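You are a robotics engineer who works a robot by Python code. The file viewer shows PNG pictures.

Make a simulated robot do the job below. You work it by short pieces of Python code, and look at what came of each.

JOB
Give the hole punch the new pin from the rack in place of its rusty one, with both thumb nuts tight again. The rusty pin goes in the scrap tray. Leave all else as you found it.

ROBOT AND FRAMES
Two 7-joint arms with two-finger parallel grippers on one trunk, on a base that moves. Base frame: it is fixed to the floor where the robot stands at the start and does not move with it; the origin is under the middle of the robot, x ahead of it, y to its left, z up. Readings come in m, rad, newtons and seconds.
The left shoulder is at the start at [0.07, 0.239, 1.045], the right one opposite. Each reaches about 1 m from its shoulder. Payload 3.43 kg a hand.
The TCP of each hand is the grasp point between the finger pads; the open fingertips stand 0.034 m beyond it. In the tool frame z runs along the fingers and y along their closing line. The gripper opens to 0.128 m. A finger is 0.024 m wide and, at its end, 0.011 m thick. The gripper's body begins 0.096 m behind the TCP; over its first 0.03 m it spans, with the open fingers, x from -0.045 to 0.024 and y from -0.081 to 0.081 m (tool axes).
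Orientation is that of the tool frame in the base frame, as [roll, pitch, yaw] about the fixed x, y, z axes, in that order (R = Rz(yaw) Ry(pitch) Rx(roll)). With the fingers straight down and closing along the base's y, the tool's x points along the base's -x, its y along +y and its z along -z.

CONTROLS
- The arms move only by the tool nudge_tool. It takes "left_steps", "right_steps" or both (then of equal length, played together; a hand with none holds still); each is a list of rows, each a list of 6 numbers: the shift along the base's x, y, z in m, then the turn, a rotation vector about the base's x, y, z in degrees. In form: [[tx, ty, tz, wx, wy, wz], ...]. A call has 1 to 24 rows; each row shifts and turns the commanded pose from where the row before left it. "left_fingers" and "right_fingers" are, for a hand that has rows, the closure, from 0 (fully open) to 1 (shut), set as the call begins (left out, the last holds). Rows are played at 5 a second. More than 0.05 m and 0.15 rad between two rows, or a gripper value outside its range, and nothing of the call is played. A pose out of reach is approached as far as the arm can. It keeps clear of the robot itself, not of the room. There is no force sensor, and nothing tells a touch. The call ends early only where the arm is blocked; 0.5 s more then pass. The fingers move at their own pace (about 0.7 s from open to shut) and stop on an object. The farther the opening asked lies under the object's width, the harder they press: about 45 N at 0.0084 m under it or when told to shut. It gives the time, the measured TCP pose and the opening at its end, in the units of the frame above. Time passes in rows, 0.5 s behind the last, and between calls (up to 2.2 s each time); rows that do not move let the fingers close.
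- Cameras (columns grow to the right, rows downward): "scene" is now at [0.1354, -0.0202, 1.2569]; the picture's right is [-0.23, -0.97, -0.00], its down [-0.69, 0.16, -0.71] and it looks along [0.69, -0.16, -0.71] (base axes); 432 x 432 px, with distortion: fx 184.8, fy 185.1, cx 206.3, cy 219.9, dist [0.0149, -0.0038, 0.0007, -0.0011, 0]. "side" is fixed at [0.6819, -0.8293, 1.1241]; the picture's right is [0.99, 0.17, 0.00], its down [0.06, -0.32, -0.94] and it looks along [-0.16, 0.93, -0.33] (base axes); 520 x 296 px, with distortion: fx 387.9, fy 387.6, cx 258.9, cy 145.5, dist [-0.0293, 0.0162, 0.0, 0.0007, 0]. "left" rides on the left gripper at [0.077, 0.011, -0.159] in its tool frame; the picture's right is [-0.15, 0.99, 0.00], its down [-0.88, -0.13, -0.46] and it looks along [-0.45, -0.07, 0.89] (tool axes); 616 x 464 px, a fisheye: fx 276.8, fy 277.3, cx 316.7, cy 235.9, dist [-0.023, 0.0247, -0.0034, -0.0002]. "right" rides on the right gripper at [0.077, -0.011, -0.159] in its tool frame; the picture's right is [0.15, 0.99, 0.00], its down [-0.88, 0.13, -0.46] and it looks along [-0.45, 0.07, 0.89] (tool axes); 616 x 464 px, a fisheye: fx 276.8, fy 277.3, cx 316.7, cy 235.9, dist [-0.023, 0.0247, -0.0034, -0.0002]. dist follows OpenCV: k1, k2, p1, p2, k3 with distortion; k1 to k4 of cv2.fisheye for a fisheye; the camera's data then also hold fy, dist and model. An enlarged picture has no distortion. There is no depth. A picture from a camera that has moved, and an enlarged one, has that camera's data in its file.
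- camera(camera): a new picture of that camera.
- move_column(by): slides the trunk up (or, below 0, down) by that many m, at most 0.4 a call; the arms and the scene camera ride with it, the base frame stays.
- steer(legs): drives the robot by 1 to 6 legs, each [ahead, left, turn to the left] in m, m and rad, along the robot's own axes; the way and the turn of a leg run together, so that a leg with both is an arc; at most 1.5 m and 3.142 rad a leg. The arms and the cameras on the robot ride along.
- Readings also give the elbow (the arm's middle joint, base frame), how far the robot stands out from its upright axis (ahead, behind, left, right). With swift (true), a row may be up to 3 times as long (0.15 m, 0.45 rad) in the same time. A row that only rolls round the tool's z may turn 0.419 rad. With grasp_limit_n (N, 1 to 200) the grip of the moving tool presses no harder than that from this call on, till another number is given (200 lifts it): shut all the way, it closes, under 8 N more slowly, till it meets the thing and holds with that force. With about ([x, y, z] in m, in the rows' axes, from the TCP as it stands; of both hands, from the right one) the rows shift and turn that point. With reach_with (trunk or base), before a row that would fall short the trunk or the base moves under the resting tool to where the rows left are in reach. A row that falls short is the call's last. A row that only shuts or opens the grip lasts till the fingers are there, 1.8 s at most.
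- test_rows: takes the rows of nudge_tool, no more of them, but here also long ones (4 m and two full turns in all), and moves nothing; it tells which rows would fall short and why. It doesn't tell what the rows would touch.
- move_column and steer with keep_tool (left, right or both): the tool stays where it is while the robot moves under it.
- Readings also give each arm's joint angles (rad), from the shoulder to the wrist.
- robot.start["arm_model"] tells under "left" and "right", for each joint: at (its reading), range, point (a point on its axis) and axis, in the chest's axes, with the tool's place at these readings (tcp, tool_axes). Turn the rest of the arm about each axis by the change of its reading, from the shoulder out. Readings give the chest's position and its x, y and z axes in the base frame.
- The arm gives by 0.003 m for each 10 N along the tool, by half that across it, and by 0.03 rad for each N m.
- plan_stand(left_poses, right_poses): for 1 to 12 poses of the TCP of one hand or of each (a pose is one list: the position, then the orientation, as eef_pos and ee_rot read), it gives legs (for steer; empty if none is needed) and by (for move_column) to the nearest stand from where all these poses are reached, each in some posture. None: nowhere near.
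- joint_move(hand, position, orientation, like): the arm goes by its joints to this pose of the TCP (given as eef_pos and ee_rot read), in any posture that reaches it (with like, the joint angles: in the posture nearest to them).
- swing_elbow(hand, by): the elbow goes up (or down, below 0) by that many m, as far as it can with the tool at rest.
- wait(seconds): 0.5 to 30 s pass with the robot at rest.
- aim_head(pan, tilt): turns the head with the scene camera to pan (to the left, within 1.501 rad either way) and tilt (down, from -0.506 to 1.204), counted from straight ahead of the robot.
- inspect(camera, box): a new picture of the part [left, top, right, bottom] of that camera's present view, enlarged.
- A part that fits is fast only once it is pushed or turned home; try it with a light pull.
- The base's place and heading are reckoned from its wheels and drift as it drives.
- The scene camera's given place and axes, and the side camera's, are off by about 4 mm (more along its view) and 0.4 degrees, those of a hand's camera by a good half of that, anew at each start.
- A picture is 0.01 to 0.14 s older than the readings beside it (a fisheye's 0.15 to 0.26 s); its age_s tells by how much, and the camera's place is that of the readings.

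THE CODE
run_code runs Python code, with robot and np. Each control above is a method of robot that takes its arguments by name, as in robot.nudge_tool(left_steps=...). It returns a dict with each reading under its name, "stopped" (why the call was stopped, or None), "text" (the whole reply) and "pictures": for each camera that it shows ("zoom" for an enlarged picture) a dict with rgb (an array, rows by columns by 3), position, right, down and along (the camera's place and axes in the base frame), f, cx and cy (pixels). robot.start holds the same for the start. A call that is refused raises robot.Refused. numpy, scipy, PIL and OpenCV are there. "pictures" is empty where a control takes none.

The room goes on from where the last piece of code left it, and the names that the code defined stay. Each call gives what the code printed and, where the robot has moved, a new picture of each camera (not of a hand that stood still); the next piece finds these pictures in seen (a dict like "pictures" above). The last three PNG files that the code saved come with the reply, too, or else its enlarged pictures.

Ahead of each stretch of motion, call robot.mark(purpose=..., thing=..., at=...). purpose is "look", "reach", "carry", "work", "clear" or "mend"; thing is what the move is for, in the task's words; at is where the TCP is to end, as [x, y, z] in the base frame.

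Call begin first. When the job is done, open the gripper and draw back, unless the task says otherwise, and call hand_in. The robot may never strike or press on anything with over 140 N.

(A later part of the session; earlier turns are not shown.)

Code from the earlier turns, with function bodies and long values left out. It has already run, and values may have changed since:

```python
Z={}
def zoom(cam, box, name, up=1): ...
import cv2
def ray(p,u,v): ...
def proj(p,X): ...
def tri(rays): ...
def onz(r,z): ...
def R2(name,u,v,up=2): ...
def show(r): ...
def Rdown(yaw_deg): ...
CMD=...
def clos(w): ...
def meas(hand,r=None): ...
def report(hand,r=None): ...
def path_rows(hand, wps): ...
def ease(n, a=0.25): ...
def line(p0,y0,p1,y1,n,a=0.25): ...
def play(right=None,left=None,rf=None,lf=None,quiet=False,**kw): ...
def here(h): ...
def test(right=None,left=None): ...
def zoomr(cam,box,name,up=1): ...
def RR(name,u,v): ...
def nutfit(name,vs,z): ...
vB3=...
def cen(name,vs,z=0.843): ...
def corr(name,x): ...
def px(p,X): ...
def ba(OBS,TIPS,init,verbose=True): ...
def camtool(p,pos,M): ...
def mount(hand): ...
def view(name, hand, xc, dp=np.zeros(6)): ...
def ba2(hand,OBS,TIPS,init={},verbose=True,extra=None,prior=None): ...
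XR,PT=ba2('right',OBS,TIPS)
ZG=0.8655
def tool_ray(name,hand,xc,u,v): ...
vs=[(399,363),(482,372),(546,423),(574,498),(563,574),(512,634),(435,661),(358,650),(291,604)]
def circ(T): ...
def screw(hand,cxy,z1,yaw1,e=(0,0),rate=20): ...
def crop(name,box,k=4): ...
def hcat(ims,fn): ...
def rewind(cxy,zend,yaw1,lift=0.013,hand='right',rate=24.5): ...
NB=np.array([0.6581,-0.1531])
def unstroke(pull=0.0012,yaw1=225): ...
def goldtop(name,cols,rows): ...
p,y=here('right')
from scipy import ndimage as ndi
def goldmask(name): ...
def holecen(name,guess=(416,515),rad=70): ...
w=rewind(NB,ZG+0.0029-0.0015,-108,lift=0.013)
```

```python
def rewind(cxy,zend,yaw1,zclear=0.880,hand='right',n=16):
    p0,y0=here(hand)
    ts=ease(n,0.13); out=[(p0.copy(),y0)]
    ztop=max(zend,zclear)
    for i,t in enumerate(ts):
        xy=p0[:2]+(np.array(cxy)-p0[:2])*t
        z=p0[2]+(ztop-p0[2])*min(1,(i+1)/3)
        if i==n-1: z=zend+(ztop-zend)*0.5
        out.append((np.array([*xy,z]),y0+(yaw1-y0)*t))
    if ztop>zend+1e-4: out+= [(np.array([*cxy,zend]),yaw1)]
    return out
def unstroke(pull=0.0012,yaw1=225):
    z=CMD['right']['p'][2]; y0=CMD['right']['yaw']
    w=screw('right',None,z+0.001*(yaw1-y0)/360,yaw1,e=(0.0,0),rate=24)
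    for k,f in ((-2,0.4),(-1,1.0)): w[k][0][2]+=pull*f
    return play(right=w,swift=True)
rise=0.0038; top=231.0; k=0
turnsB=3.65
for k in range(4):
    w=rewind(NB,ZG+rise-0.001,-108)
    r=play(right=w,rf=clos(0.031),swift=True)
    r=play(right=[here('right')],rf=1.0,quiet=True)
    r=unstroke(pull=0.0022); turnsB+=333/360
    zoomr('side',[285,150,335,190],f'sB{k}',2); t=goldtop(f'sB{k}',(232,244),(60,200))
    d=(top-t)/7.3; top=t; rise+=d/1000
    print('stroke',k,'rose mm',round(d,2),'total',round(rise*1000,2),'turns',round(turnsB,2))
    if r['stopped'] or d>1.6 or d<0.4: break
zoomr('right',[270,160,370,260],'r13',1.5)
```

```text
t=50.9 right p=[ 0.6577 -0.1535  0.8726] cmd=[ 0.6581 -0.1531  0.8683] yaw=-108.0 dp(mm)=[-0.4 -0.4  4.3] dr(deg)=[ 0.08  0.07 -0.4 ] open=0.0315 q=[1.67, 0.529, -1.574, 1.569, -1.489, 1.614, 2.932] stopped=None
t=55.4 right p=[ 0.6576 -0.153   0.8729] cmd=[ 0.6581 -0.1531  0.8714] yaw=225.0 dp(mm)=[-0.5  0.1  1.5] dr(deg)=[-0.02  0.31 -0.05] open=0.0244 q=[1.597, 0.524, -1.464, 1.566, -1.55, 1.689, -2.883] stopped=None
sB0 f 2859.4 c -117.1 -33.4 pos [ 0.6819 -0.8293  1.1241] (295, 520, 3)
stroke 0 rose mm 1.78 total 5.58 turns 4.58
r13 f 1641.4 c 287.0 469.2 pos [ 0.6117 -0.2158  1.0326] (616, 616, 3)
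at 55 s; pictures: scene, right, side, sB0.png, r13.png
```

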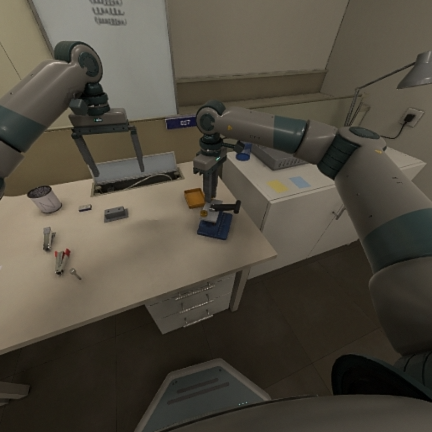

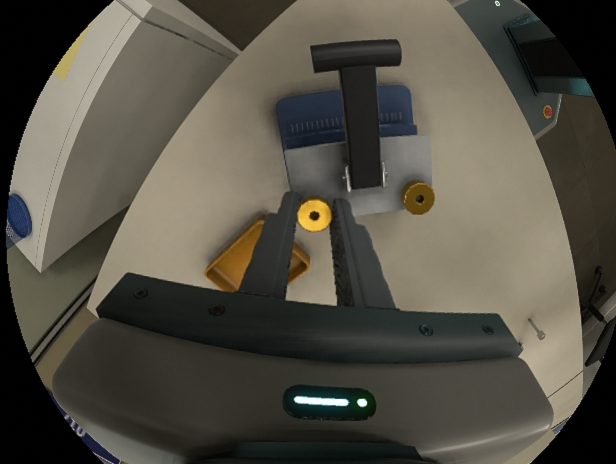

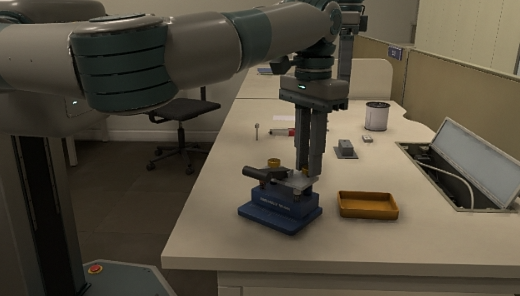

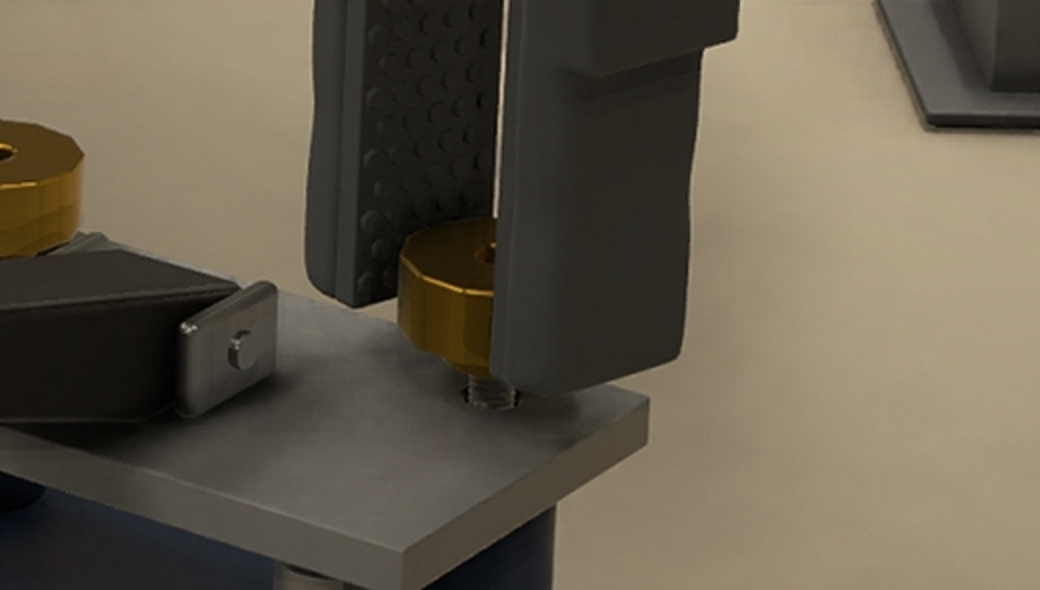

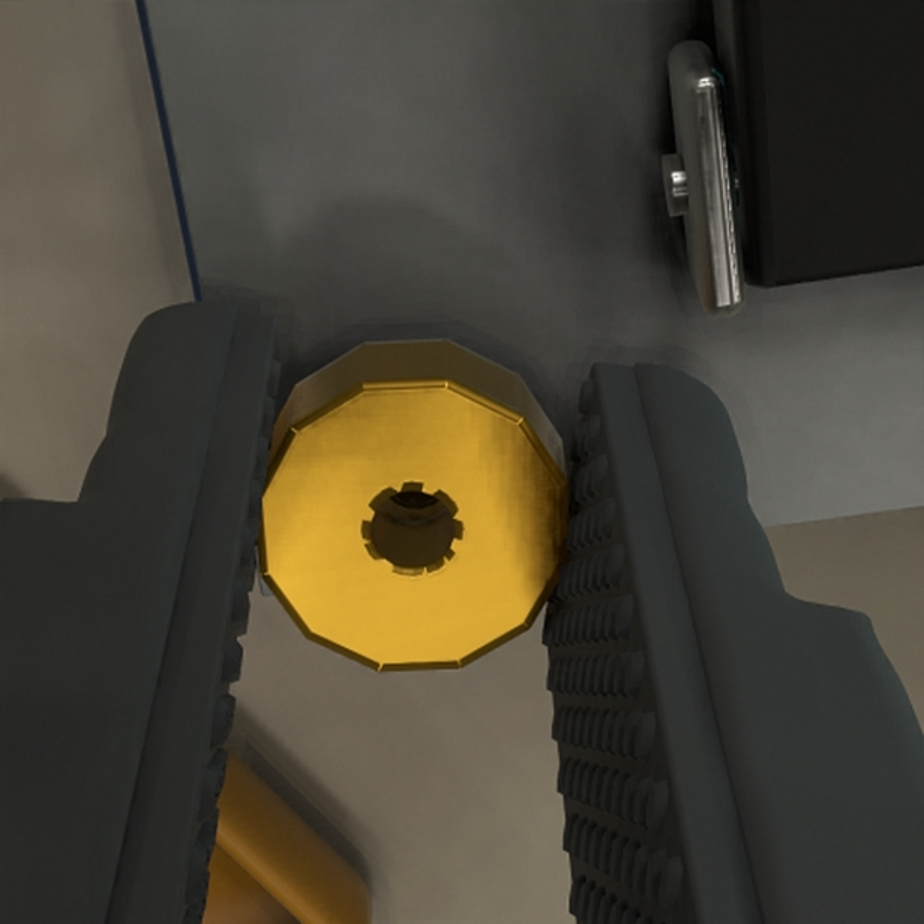

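```python
SPOT_B=np.array([0.625,0.0]); SPOT_A=np.array([0.555,0.0])
robot.mark(purpose='carry',thing='far thumb nut',at=[*SPOT_B,0.785])
p,y=here('right')
r=play(right=[(p+[0,0,0.0015],y),(p+[0,0,0.003],y)])
zoomr('side',[285,150,335,190],'s23',2)
print(goldtop('s23',(232,244),(60,200)))
```

```text
t=56.2 right p=[ 0.657  -0.1539  0.8771] cmd=[ 0.6581 -0.1531  0.8744] yaw=225.0 dp(mm)=[-1.1 -0.8  2.7] dr(deg)=[ 0.15  0.15 -0.1 ] open=0.0244 q=[1.6, 0.524, -1.463, 1.569, -1.548, 1.691, -2.878] stopped=None
s23 f 2859.4 c -117.1 -33.4 pos [ 0.6819 -0.8293  1.1241] (295, 520, 3)
194.28093727583175
at 56 s; pictures: scene, right, side, s23.png
```

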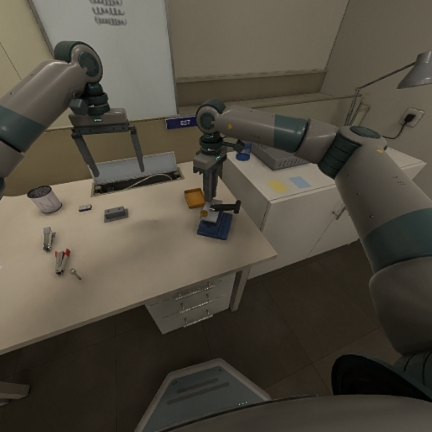

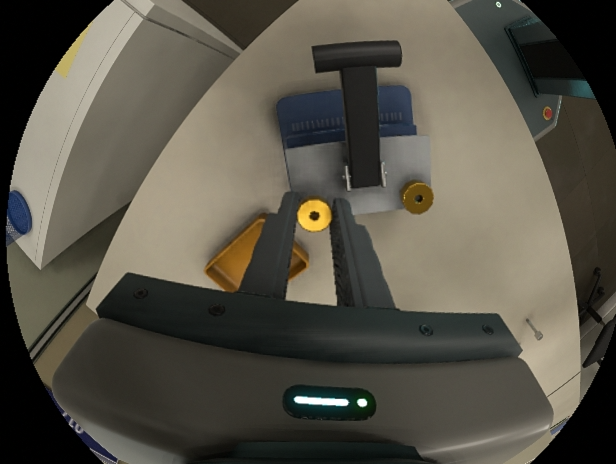

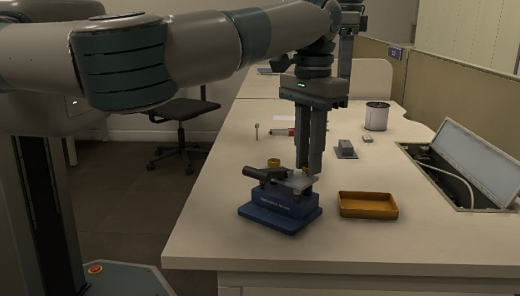

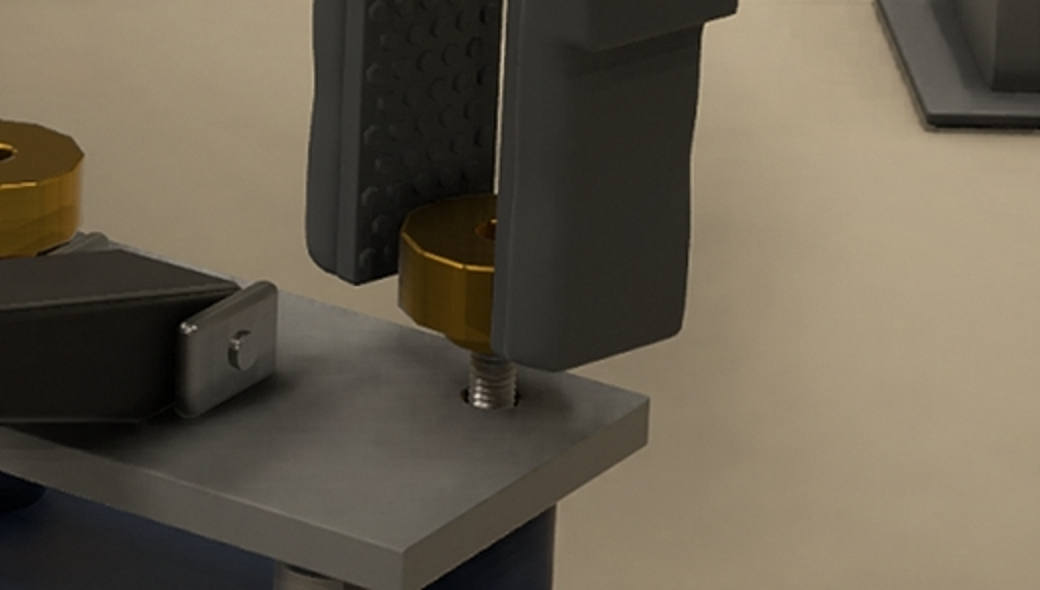

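```python
CMD['right']['p'][2]+=0.002   # re-base my bookkeeping to the measured height
from scipy.interpolate import BSpline
def curve(ctrl,y0,y1,n,a=0.25,yspan=(0,1),slow_end=0.0):
    ctrl=np.array(ctrl,float); k=min(2,len(ctrl)-1)
    t=np.r_[np.zeros(k),np.linspace(0,1,len(ctrl)-k+1),np.ones(k)]
    S=BSpline(t,ctrl,k)(np.linspace(0,1,400))
    L=np.r_[0,np.cumsum(np.linalg.norm(np.diff(S,axis=0),axis=1))]; L/=L[-1]
    u=(np.arange(n)+1)/n; sm=u*u*(3-2*u); sm=0.85*sm+0.15*u
    out=[]
    for ui,si in zip(u,sm):
        q=np.array([np.interp(si,L,S[:,j]) for j in range(3)])
        f=np.clip((ui-yspan[0])/(yspan[1]-yspan[0]),0,1); f=0.5*f+0.5*f*f*(3-2*f)
        out.append((q,y0+(y1-y0)*f))
    return out
def chk(hand,w):
    R=np.array(path_rows(hand,w)); print(len(w),'max step',np.linalg.norm(R[:,:3],axis=1).max().round(4),'max turn',np.abs(R[:,5]).max().round(1))
SPOT_B=np.array([0.585,-0.015]); SPOT_A=np.array([0.52,-0.035])
ZSET=0.7465+0.0396
p,y=here('right')
robot.mark(purpose='carry',thing='far thumb nut',at=[*SPOT_B,ZSET])
w=curve([p,p+[0,0,0.015],p+[0,0,0.03],[*SPOT_B,0.90],[*SPOT_B,0.83],[*SPOT_B,ZSET+0.004]],y,60,18,yspan=(0.1,0.9))
chk('right',w); print(np.array([q for q,_ in w]))
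r=play(right=w,swift=True)
zoomr('side',[235,125,315,185],'s24',2)
zoomr('right',[270,160,370,260],'r14',1.5)
```

```text
18 max step 0.0215 max turn 14.3
[[ 0.6581 -0.1531  0.8808]
 [ 0.6581 -0.1531  0.8889]
 [ 0.6578 -0.1525  0.9002]
 [ 0.6513 -0.1403  0.9034]
 [ 0.6435 -0.1256  0.9041]
 [ 0.6348 -0.1091  0.9041]
 [ 0.6254 -0.0914  0.9035]
 [ 0.6156 -0.0729  0.9024]
 [ 0.6057 -0.0541  0.8997]
 [ 0.596  -0.0358  0.8938]
 [ 0.5879 -0.0205  0.8823]
 [ 0.585  -0.015   0.8637]
 [ 0.585  -0.015   0.8451]
 [ 0.585  -0.015   0.8284]
 [ 0.585  -0.015   0.8141]
 [ 0.585  -0.015   0.8026]
 [ 0.585  -0.015   0.7944]
 [ 0.585  -0.015   0.7901]]
t=60.3 right p=[ 0.5845 -0.0148  0.7933] cmd=[ 0.585  -0.015   0.7901] yaw=60.0 dp(mm)=[-0.5  0.2  3.2] dr(deg)=[ 0.06 -0.01 -0.36] open=0.0244 q=[1.567, 0.311, -1.623, 1.703, -1.587, 1.517, 0.353] stopped=None
s24 f 1907.5 c 180.7 100.7 pos [ 0.6819 -0.8293  1.1241] (295, 520, 3)
r14 f 1641.4 c 287.0 469.2 pos [0.6124 0.0579 0.9508] (616, 616, 3)
at 60 s; pictures: scene, right, side, s24.png, r14.png
```

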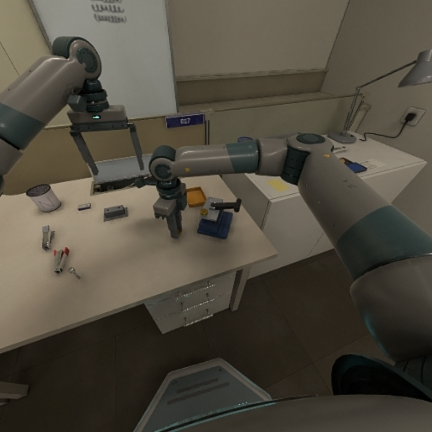

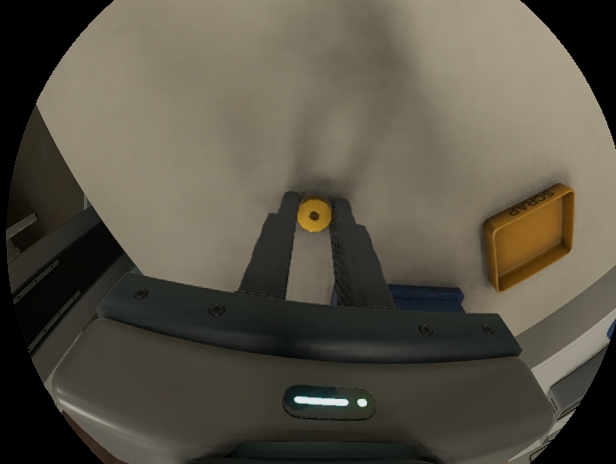

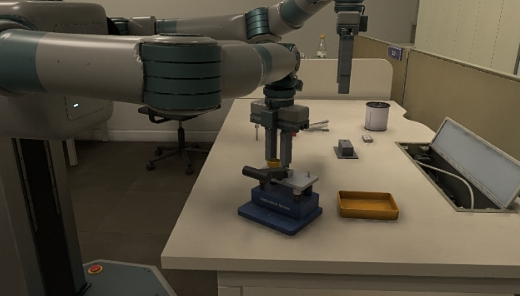

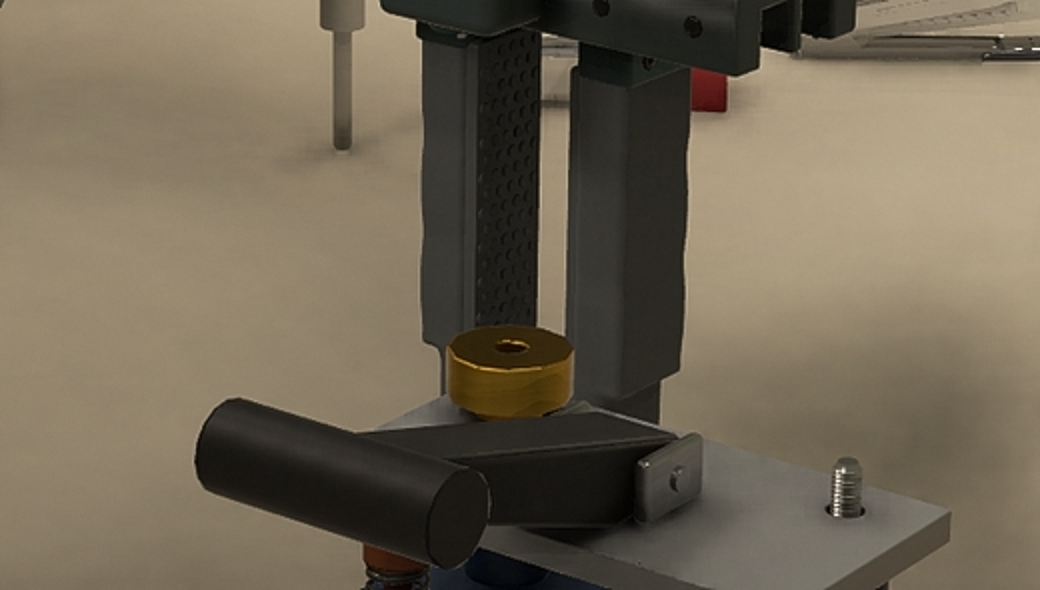

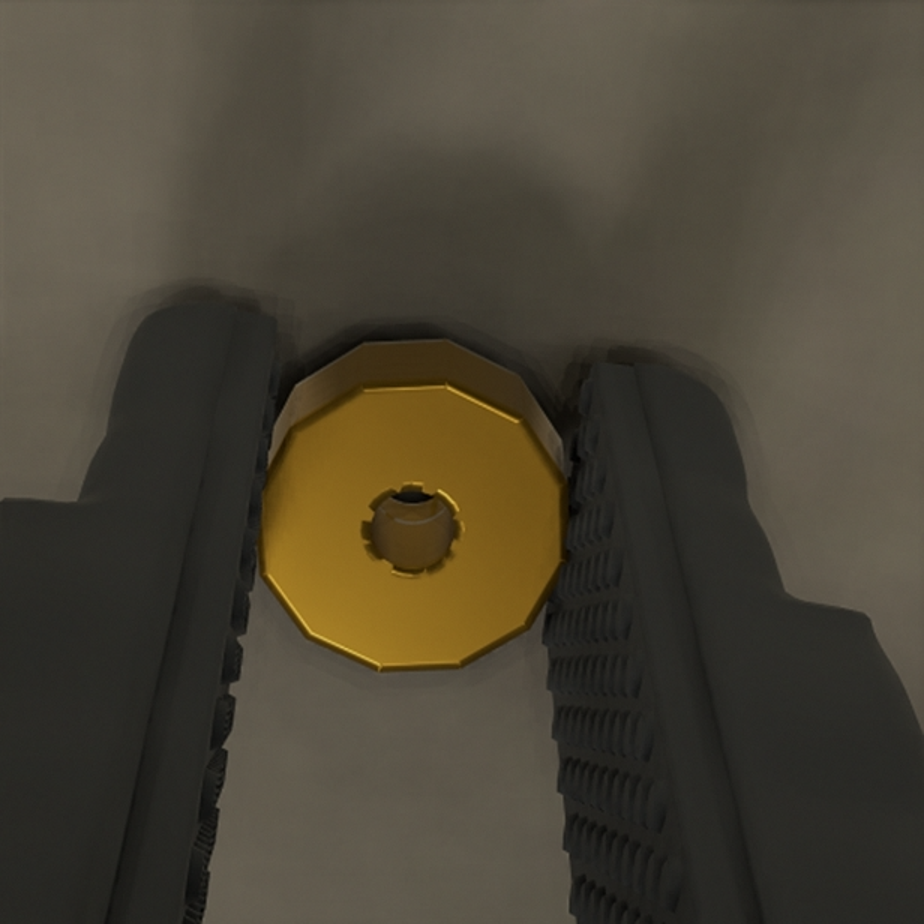

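```python
r=play(right=line(*here('right'),[*SPOT_B,0.7855],60,4))
r=robot.camera(camera='scene'); sc=r['pictures']['scene']; uv=proj(sc,[*SPOT_B,0.755])[0]
zoomr('scene',[int(uv[0])-14,int(uv[1])-16,int(uv[0])+14,int(uv[1])+12],'s25',2)
zoomr('right',[270,160,370,260],'r15',1.5)
```

```text
t=61.1 right p=[ 0.5847 -0.0145  0.7886] cmd=[ 0.585  -0.015   0.7855] yaw=60.0 dp(mm)=[-0.3  0.5  3.1] dr(deg)=[ 0.06 -0.01 -0.36] open=0.0244 q=[1.562, 0.311, -1.625, 1.703, -1.592, 1.513, 0.351] stopped=None
s25 f 2809.0 c 675.9 32.9 pos [ 0.1366 -0.0185  1.2644] (432, 432, 3)
r15 f 1641.4 c 287.0 469.2 pos [0.6137 0.0578 0.949 ] (616, 616, 3)
at 61 s; pictures: scene, side, s25.png, r15.png
```

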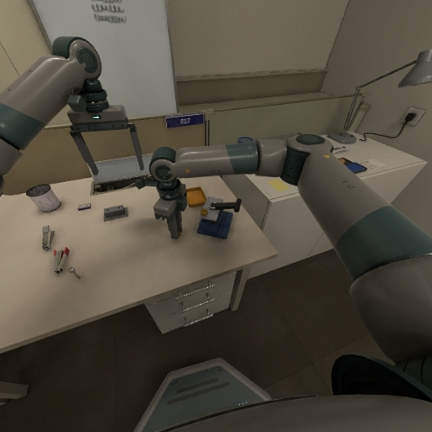

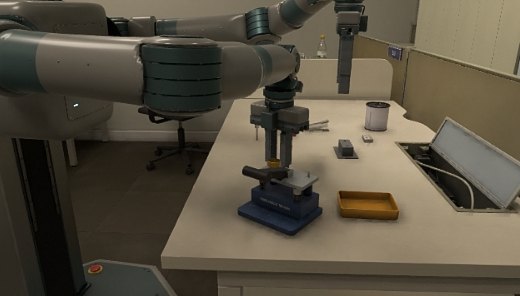

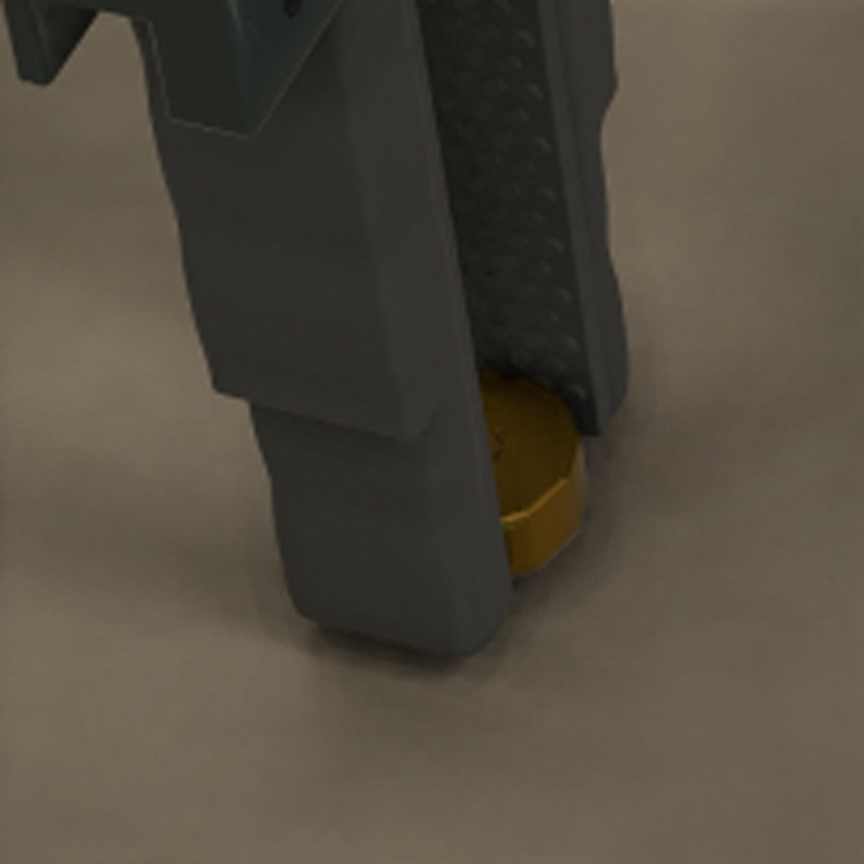

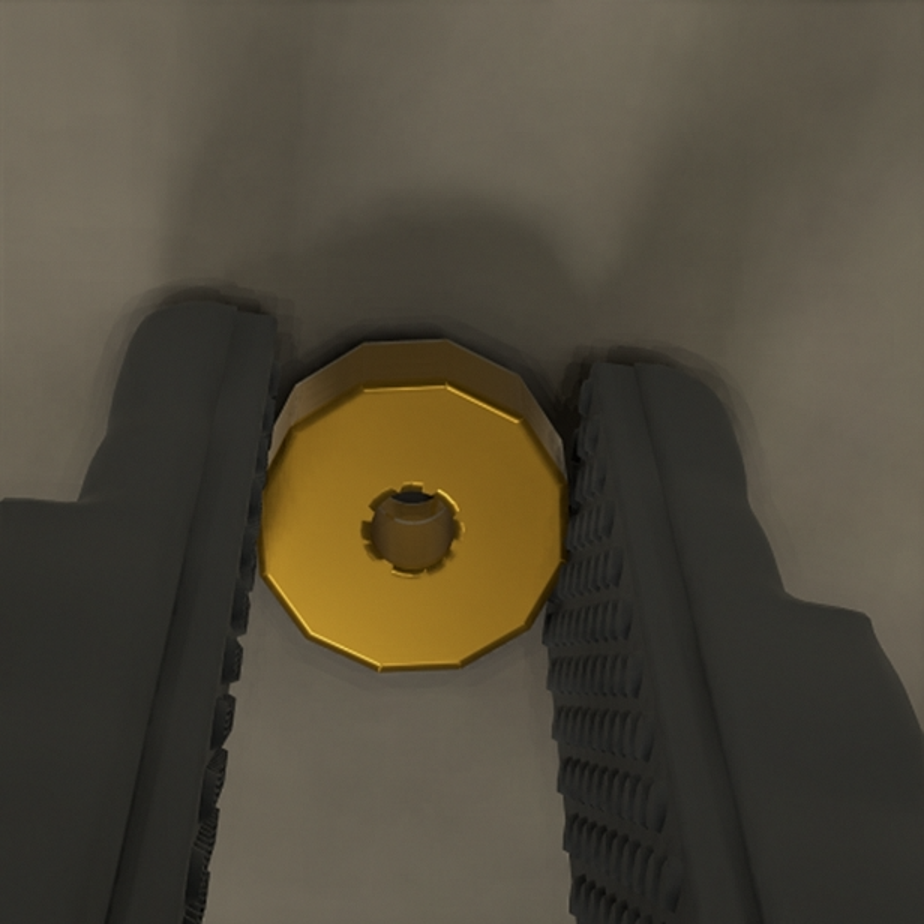

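```python
CMD['right']['p'][2]+=0.003
r=play(right=line(*here('right'),[*SPOT_B,0.7850],60,3))
zoomr('scene',[int(uv[0])-14,int(uv[1])-16,int(uv[0])+14,int(uv[1])+12],'s26',2)
```

```text
t=61.9 right p=[ 0.5847 -0.0144  0.7886] cmd=[ 0.585 -0.015  0.785] yaw=60.0 dp(mm)=[-0.3  0.6  3.6] dr(deg)=[ 0.   -0.11 -0.36] open=0.0244 q=[1.562, 0.309, -1.625, 1.7, -1.593, 1.513, 0.351] stopped=None
s26 f 2809.0 c 675.9 32.9 pos [ 0.1355 -0.0187  1.2646] (432, 432, 3)
at 62 s; pictures: scene, side, s26.png
```

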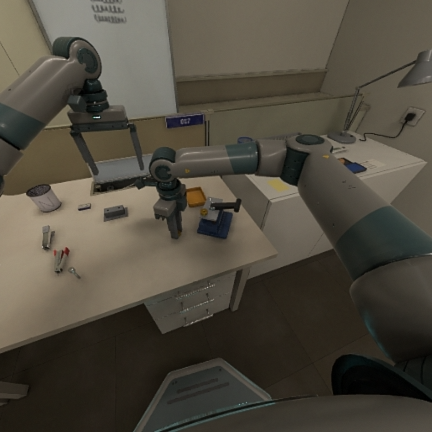

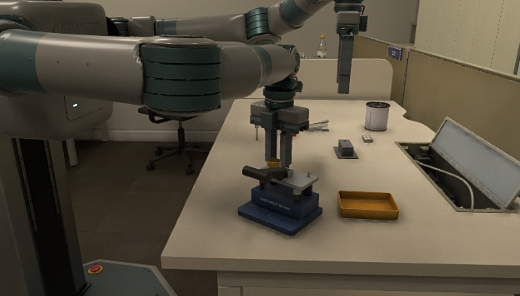

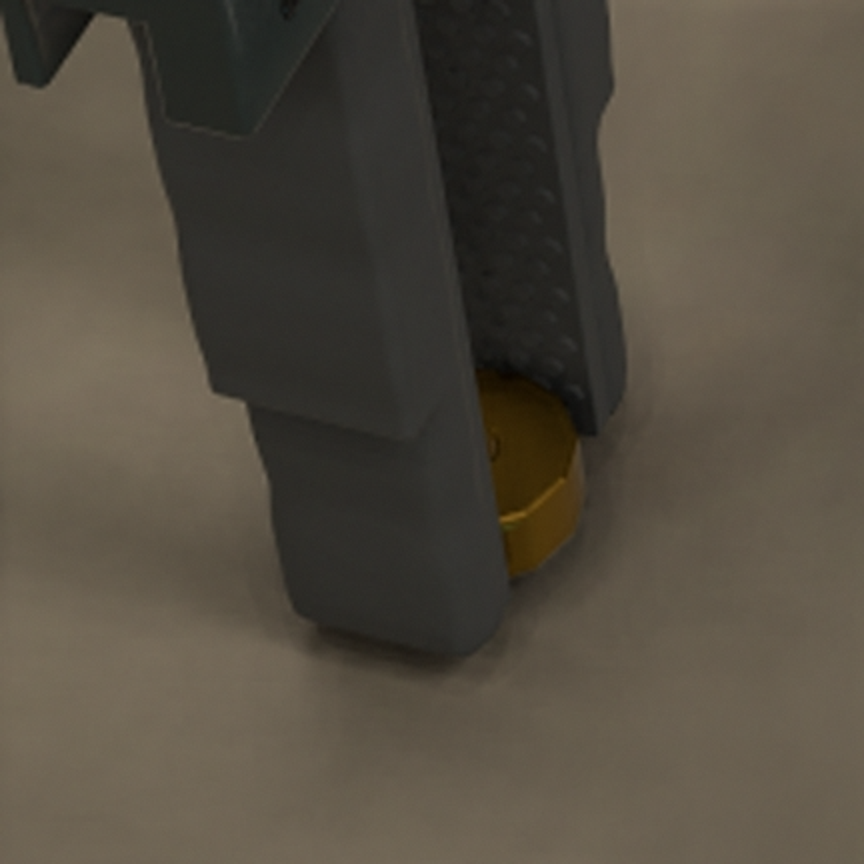

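```python
CMD['right']['p'][2]-=0.003   # undo the re-basing: that offset was contact
robot.mark(purpose='clear',thing='far thumb nut',at=[*SPOT_B,0.82])
r=play(right=[(np.array([*SPOT_B,0.787]),60)])
r=play(right=[here('right')],rf=clos(0.036))
zoomr('right',[270,160,370,260],'r16',1.5)
```

```text
t=62.5 right p=[ 0.5848 -0.0143  0.7886] cmd=[ 0.585 -0.015  0.787] yaw=60.0 dp(mm)=[-0.2  0.7  1.6] dr(deg)=[-0.04  0.05 -0.36] open=0.0244 q=[1.562, 0.309, -1.625, 1.702, -1.592, 1.515, 0.351] stopped=None
t=63.2 right p=[ 0.5845 -0.0146  0.7886] cmd=[ 0.585 -0.015  0.787] yaw=60.0 dp(mm)=[-0.5  0.4  1.6] dr(deg)=[-0.04  0.05 -0.36] open=0.0361 q=[1.562, 0.311, -1.625, 1.703, -1.592, 1.515, 0.351] stopped=None
r16 f 1641.4 c 287.0 469.2 pos [0.6137 0.0578 0.9489] (616, 616, 3)
at 63 s; pictures: scene, right, side, r16.png
```

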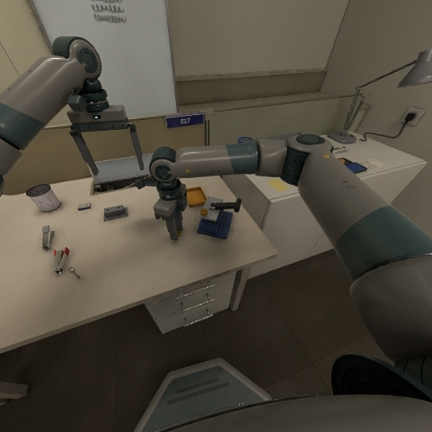

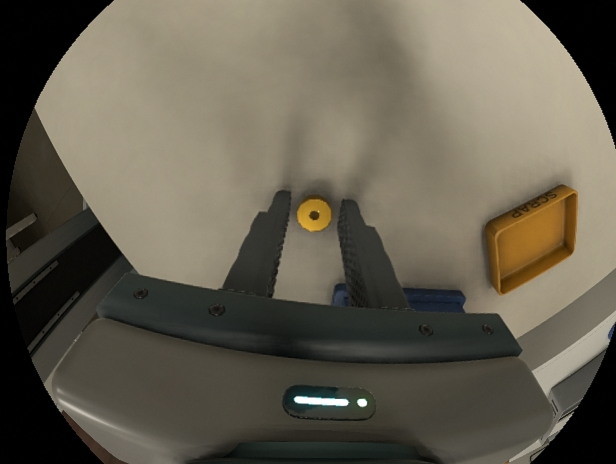

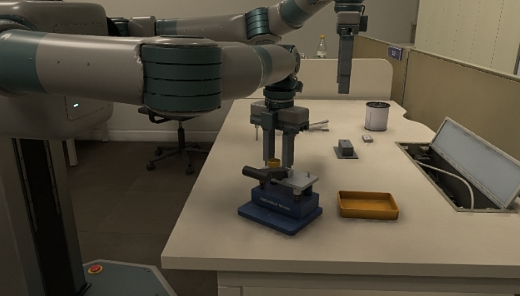

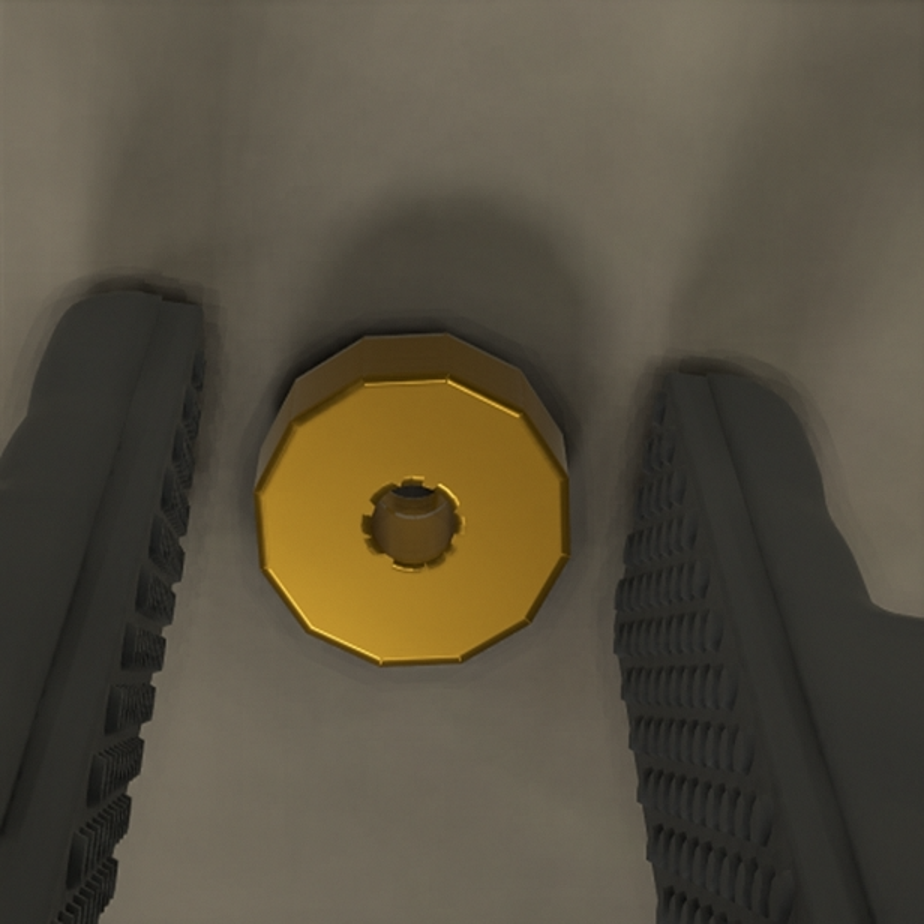

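```python
NA=np.array([0.5877,-0.1147])
robot.mark(purpose='reach',thing='near thumb nut',at=[*NA,ZG])
p,y=here('right')
w=curve([p,p+[0,0,0.05],p+[0,0,0.115],[*NA,0.905],[*NA,0.884]],y,-100,14,yspan=(0.1,0.95))
chk('right',w)
test(right=w+[([*NA,ZG],-100),([*NA,ZG],60),([*NA,ZG],225),([*NA,ZG],230),([*NA,ZG],235),([*NA,ZG],240)])
print(np.array([q for q,_ in w]))
r=play(right=w,rf=clos(0.031),swift=True)
zoomr('right',[270,160,370,260],'r17',1.5)
zoomr('side',[250,140,300,180],'s27',2)
print(r['text'])
```

```text
14 max step 0.0209 max turn 16.8
every row is in reach
[[ 0.585  -0.015   0.7918]
 [ 0.585  -0.015   0.8014]
 [ 0.585  -0.015   0.8148]
 [ 0.585  -0.015   0.8313]
 [ 0.585  -0.015   0.8501]
 [ 0.585  -0.015   0.8706]
 [ 0.5852 -0.0224  0.8899]
 [ 0.5857 -0.0406  0.9002]
 [ 0.5862 -0.0608  0.9033]
 [ 0.5867 -0.0796  0.9034]
 [ 0.5872 -0.096   0.9013]
 [ 0.5875 -0.1083  0.8962]
 [ 0.5877 -0.114   0.8888]
 [ 0.5877 -0.1147  0.884 ]]
t=66.5 right p=[ 0.5884 -0.1146  0.8854] cmd=[ 0.5877 -0.1147  0.884 ] yaw=-100.0 dp(mm)=[0.7 0.1 1.4] dr(deg)=[ 0.23 -0.01 -0.21] open=0.0313 q=[1.766, 0.525, -1.653, 1.799, -1.407, 1.545, 3.014] stopped=None
r17 f 1641.4 c 287.0 469.2 pos [ 0.5845 -0.1921  1.0454] (616, 616, 3)
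s27 f 2859.4 c 140.9 40.6 pos [ 0.6819 -0.8293  1.1241] (295, 520, 3)
time: 66.5
left_eef_pos: [0.7224, 0.1324, 0.982]
left_ee_rot: [3.14, -0.001, -3.141]
left_opening: 0.1281
left_joint angles: [1.602, 0.298, -1.108, 1.162, 1.398, -2.014, 0.833]
left_elbow: [0.4892, 0.3388, 1.0868]
right_eef_pos: [0.5884, -0.1146, 0.8854]
right_ee_rot: [3.141, 0.004, -1.749]
right_opening: 0.0313
right_joint angles: [1.766, 0.525, -1.653, 1.799, -1.407, 1.545, 3.014]
right_elbow: [0.4523, -0.4286, 1.1264]
right joints allow a turn about the tool's z of: [0.0, -5.934]
trunk travel left (down, up): [-0.535, 0.405]
robot x, y, heading: [-0.0005, -0.0008, -0.001]
stands out: [0.781, 0.299, 0.425, 0.495]
chest position: [0.0064, 0.0004, 1.0535]
chest axes: [[1.0, 0.0, -0.005], [0.0, 1.0, 0.0002], [0.005, -0.0002, 1.0]]
head pan, tilt: [-0.23, 0.78]
at 67 s; pictures: scene, right, side, r17.png, s27.png
```

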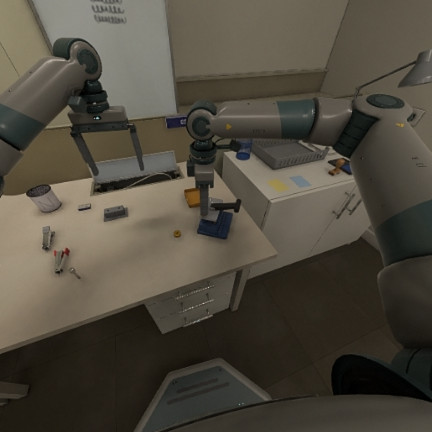

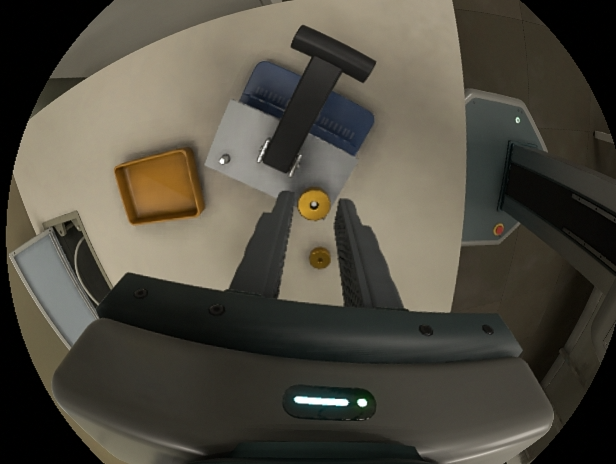

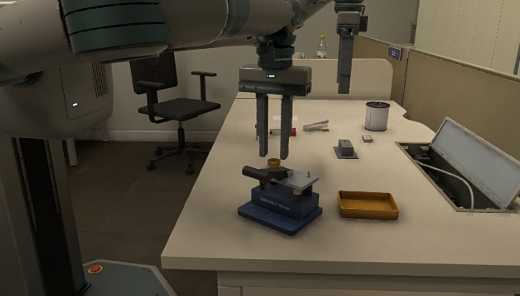

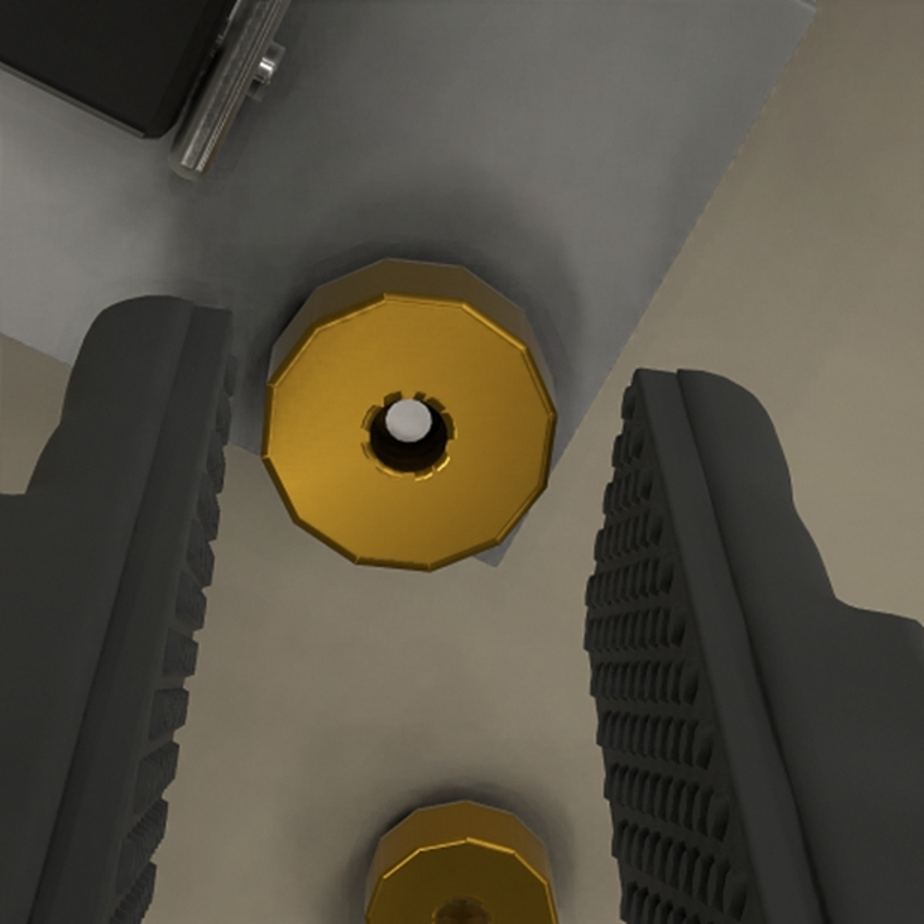

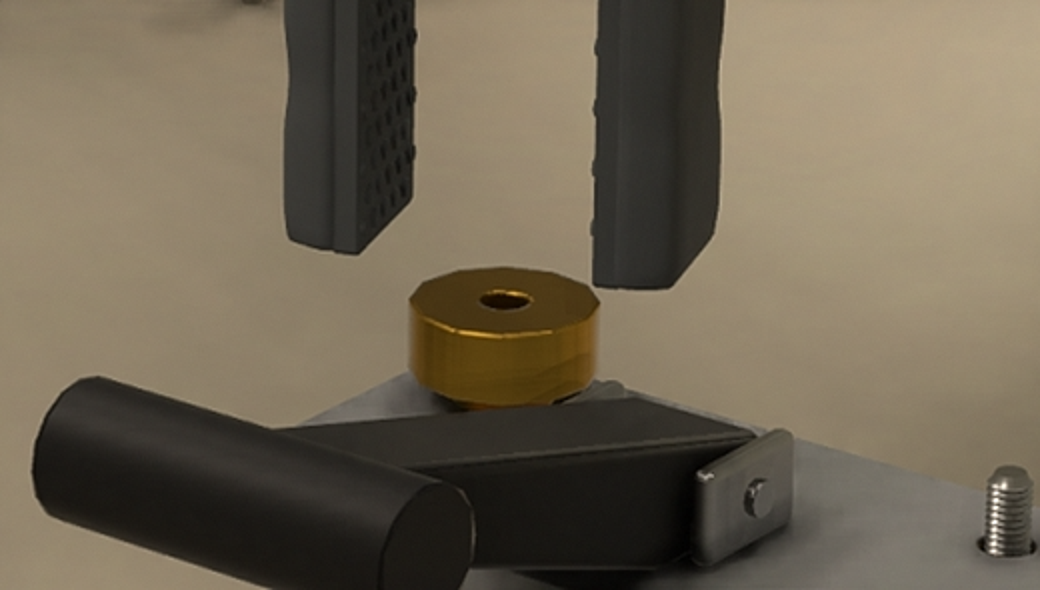

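```python
def nut_in_tool(name,vs,rad=0.01285,hand='right'):
    rays=[tool_ray(name,hand,XR,*v) for v in vs]
    z=0.03
    for _ in range(5):
        c,rr=circ(np.array([onz(q,z) for q in rays])); oz=rays[0][0][2]
        z=oz+(z-oz)*rad/rr
    return np.r_[c,z]
print('r5',nut_in_tool('r5',vs))
print('r3',nut_in_tool('r3',vB3))
v17=[(386,295),(464,304),(525,347),(554,414),(546,486),(499,543),(429,569),(357,561),(296,521),(265,455),(271,385),(317,325)]
print('r17',nut_in_tool('r17',v17))
T=np.array([onz(tool_ray('r17','right',XR,*v),0.884-0.8424) for v in v17]); print(circ(T))
c=circ(T)[0]; print(Rdown(-100).as_matrix()@np.r_[c,0])
```

```text
r5 [0.0005 0.     0.0242]
r3 [-0.0001 -0.0007  0.0513]
r17 [-0.0009 -0.0004  0.0452]
(array([ 0.0005, -0.0006]), np.float64(0.012622646606704466))
[ 0.0005 -0.0005 -0.    ]
at 67 s; pictures: none, as the robot has not moved
```

```python
NA=np.array([0.5881,-0.1148])
r=play(right=line(*here('right'),[*NA,ZG],-100,4))
r=play(right=[here('right')],rf=1.0)
zoomr('right',[270,160,370,260],'r18',1.5)
robot.mark(purpose='work',thing='near thumb nut',at=[*NA,ZG])
r=play(right=line(*here('right'),[*NA,ZG],-75,4))
zoomr('side',[250,140,300,180],'s28',2)
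zoomr('right',[270,160,370,260],'r19',1.5)
```

```text
t=67.9 right p=[ 0.5885 -0.1142  0.8688] cmd=[ 0.5881 -0.1148  0.8655] yaw=-100.0 dp(mm)=[0.4 0.6 3.3] dr(deg)=[ 0.25  0.11 -0.21] open=0.0313 q=[1.74, 0.525, -1.665, 1.806, -1.433, 1.525, 3.018] stopped=None
t=68.4 right p=[ 0.589  -0.1142  0.8687] cmd=[ 0.5881 -0.1148  0.8655] yaw=-100.0 dp(mm)=[0.9 0.6 3.2] dr(deg)=[ 0.23 -0.01 -0.21] open=0.024 q=[1.74, 0.525, -1.665, 1.806, -1.435, 1.524, 3.018] stopped=None
r18 f 1641.4 c 287.0 469.2 pos [ 0.5854 -0.191   1.0264] (616, 616, 3)
t=69.8 right p=[ 0.5889 -0.1142  0.8687] cmd=[ 0.5881 -0.1148  0.8655] yaw=-75.0 dp(mm)=[0.8 0.6 3.2] dr(deg)=[ 0.2   0.15 -0.63] open=0.023 q=[1.726, 0.525, -1.655, 1.805, -1.443, 1.531, 2.59] stopped=None
s28 f 2859.4 c 140.9 40.6 pos [ 0.6819 -0.8293  1.1241] (295, 520, 3)
r19 f 1641.4 c 287.0 469.2 pos [ 0.6177 -0.1844  1.0259] (616, 616, 3)
at 70 s; pictures: scene, right, side, r18.png, s28.png, r19.png
```

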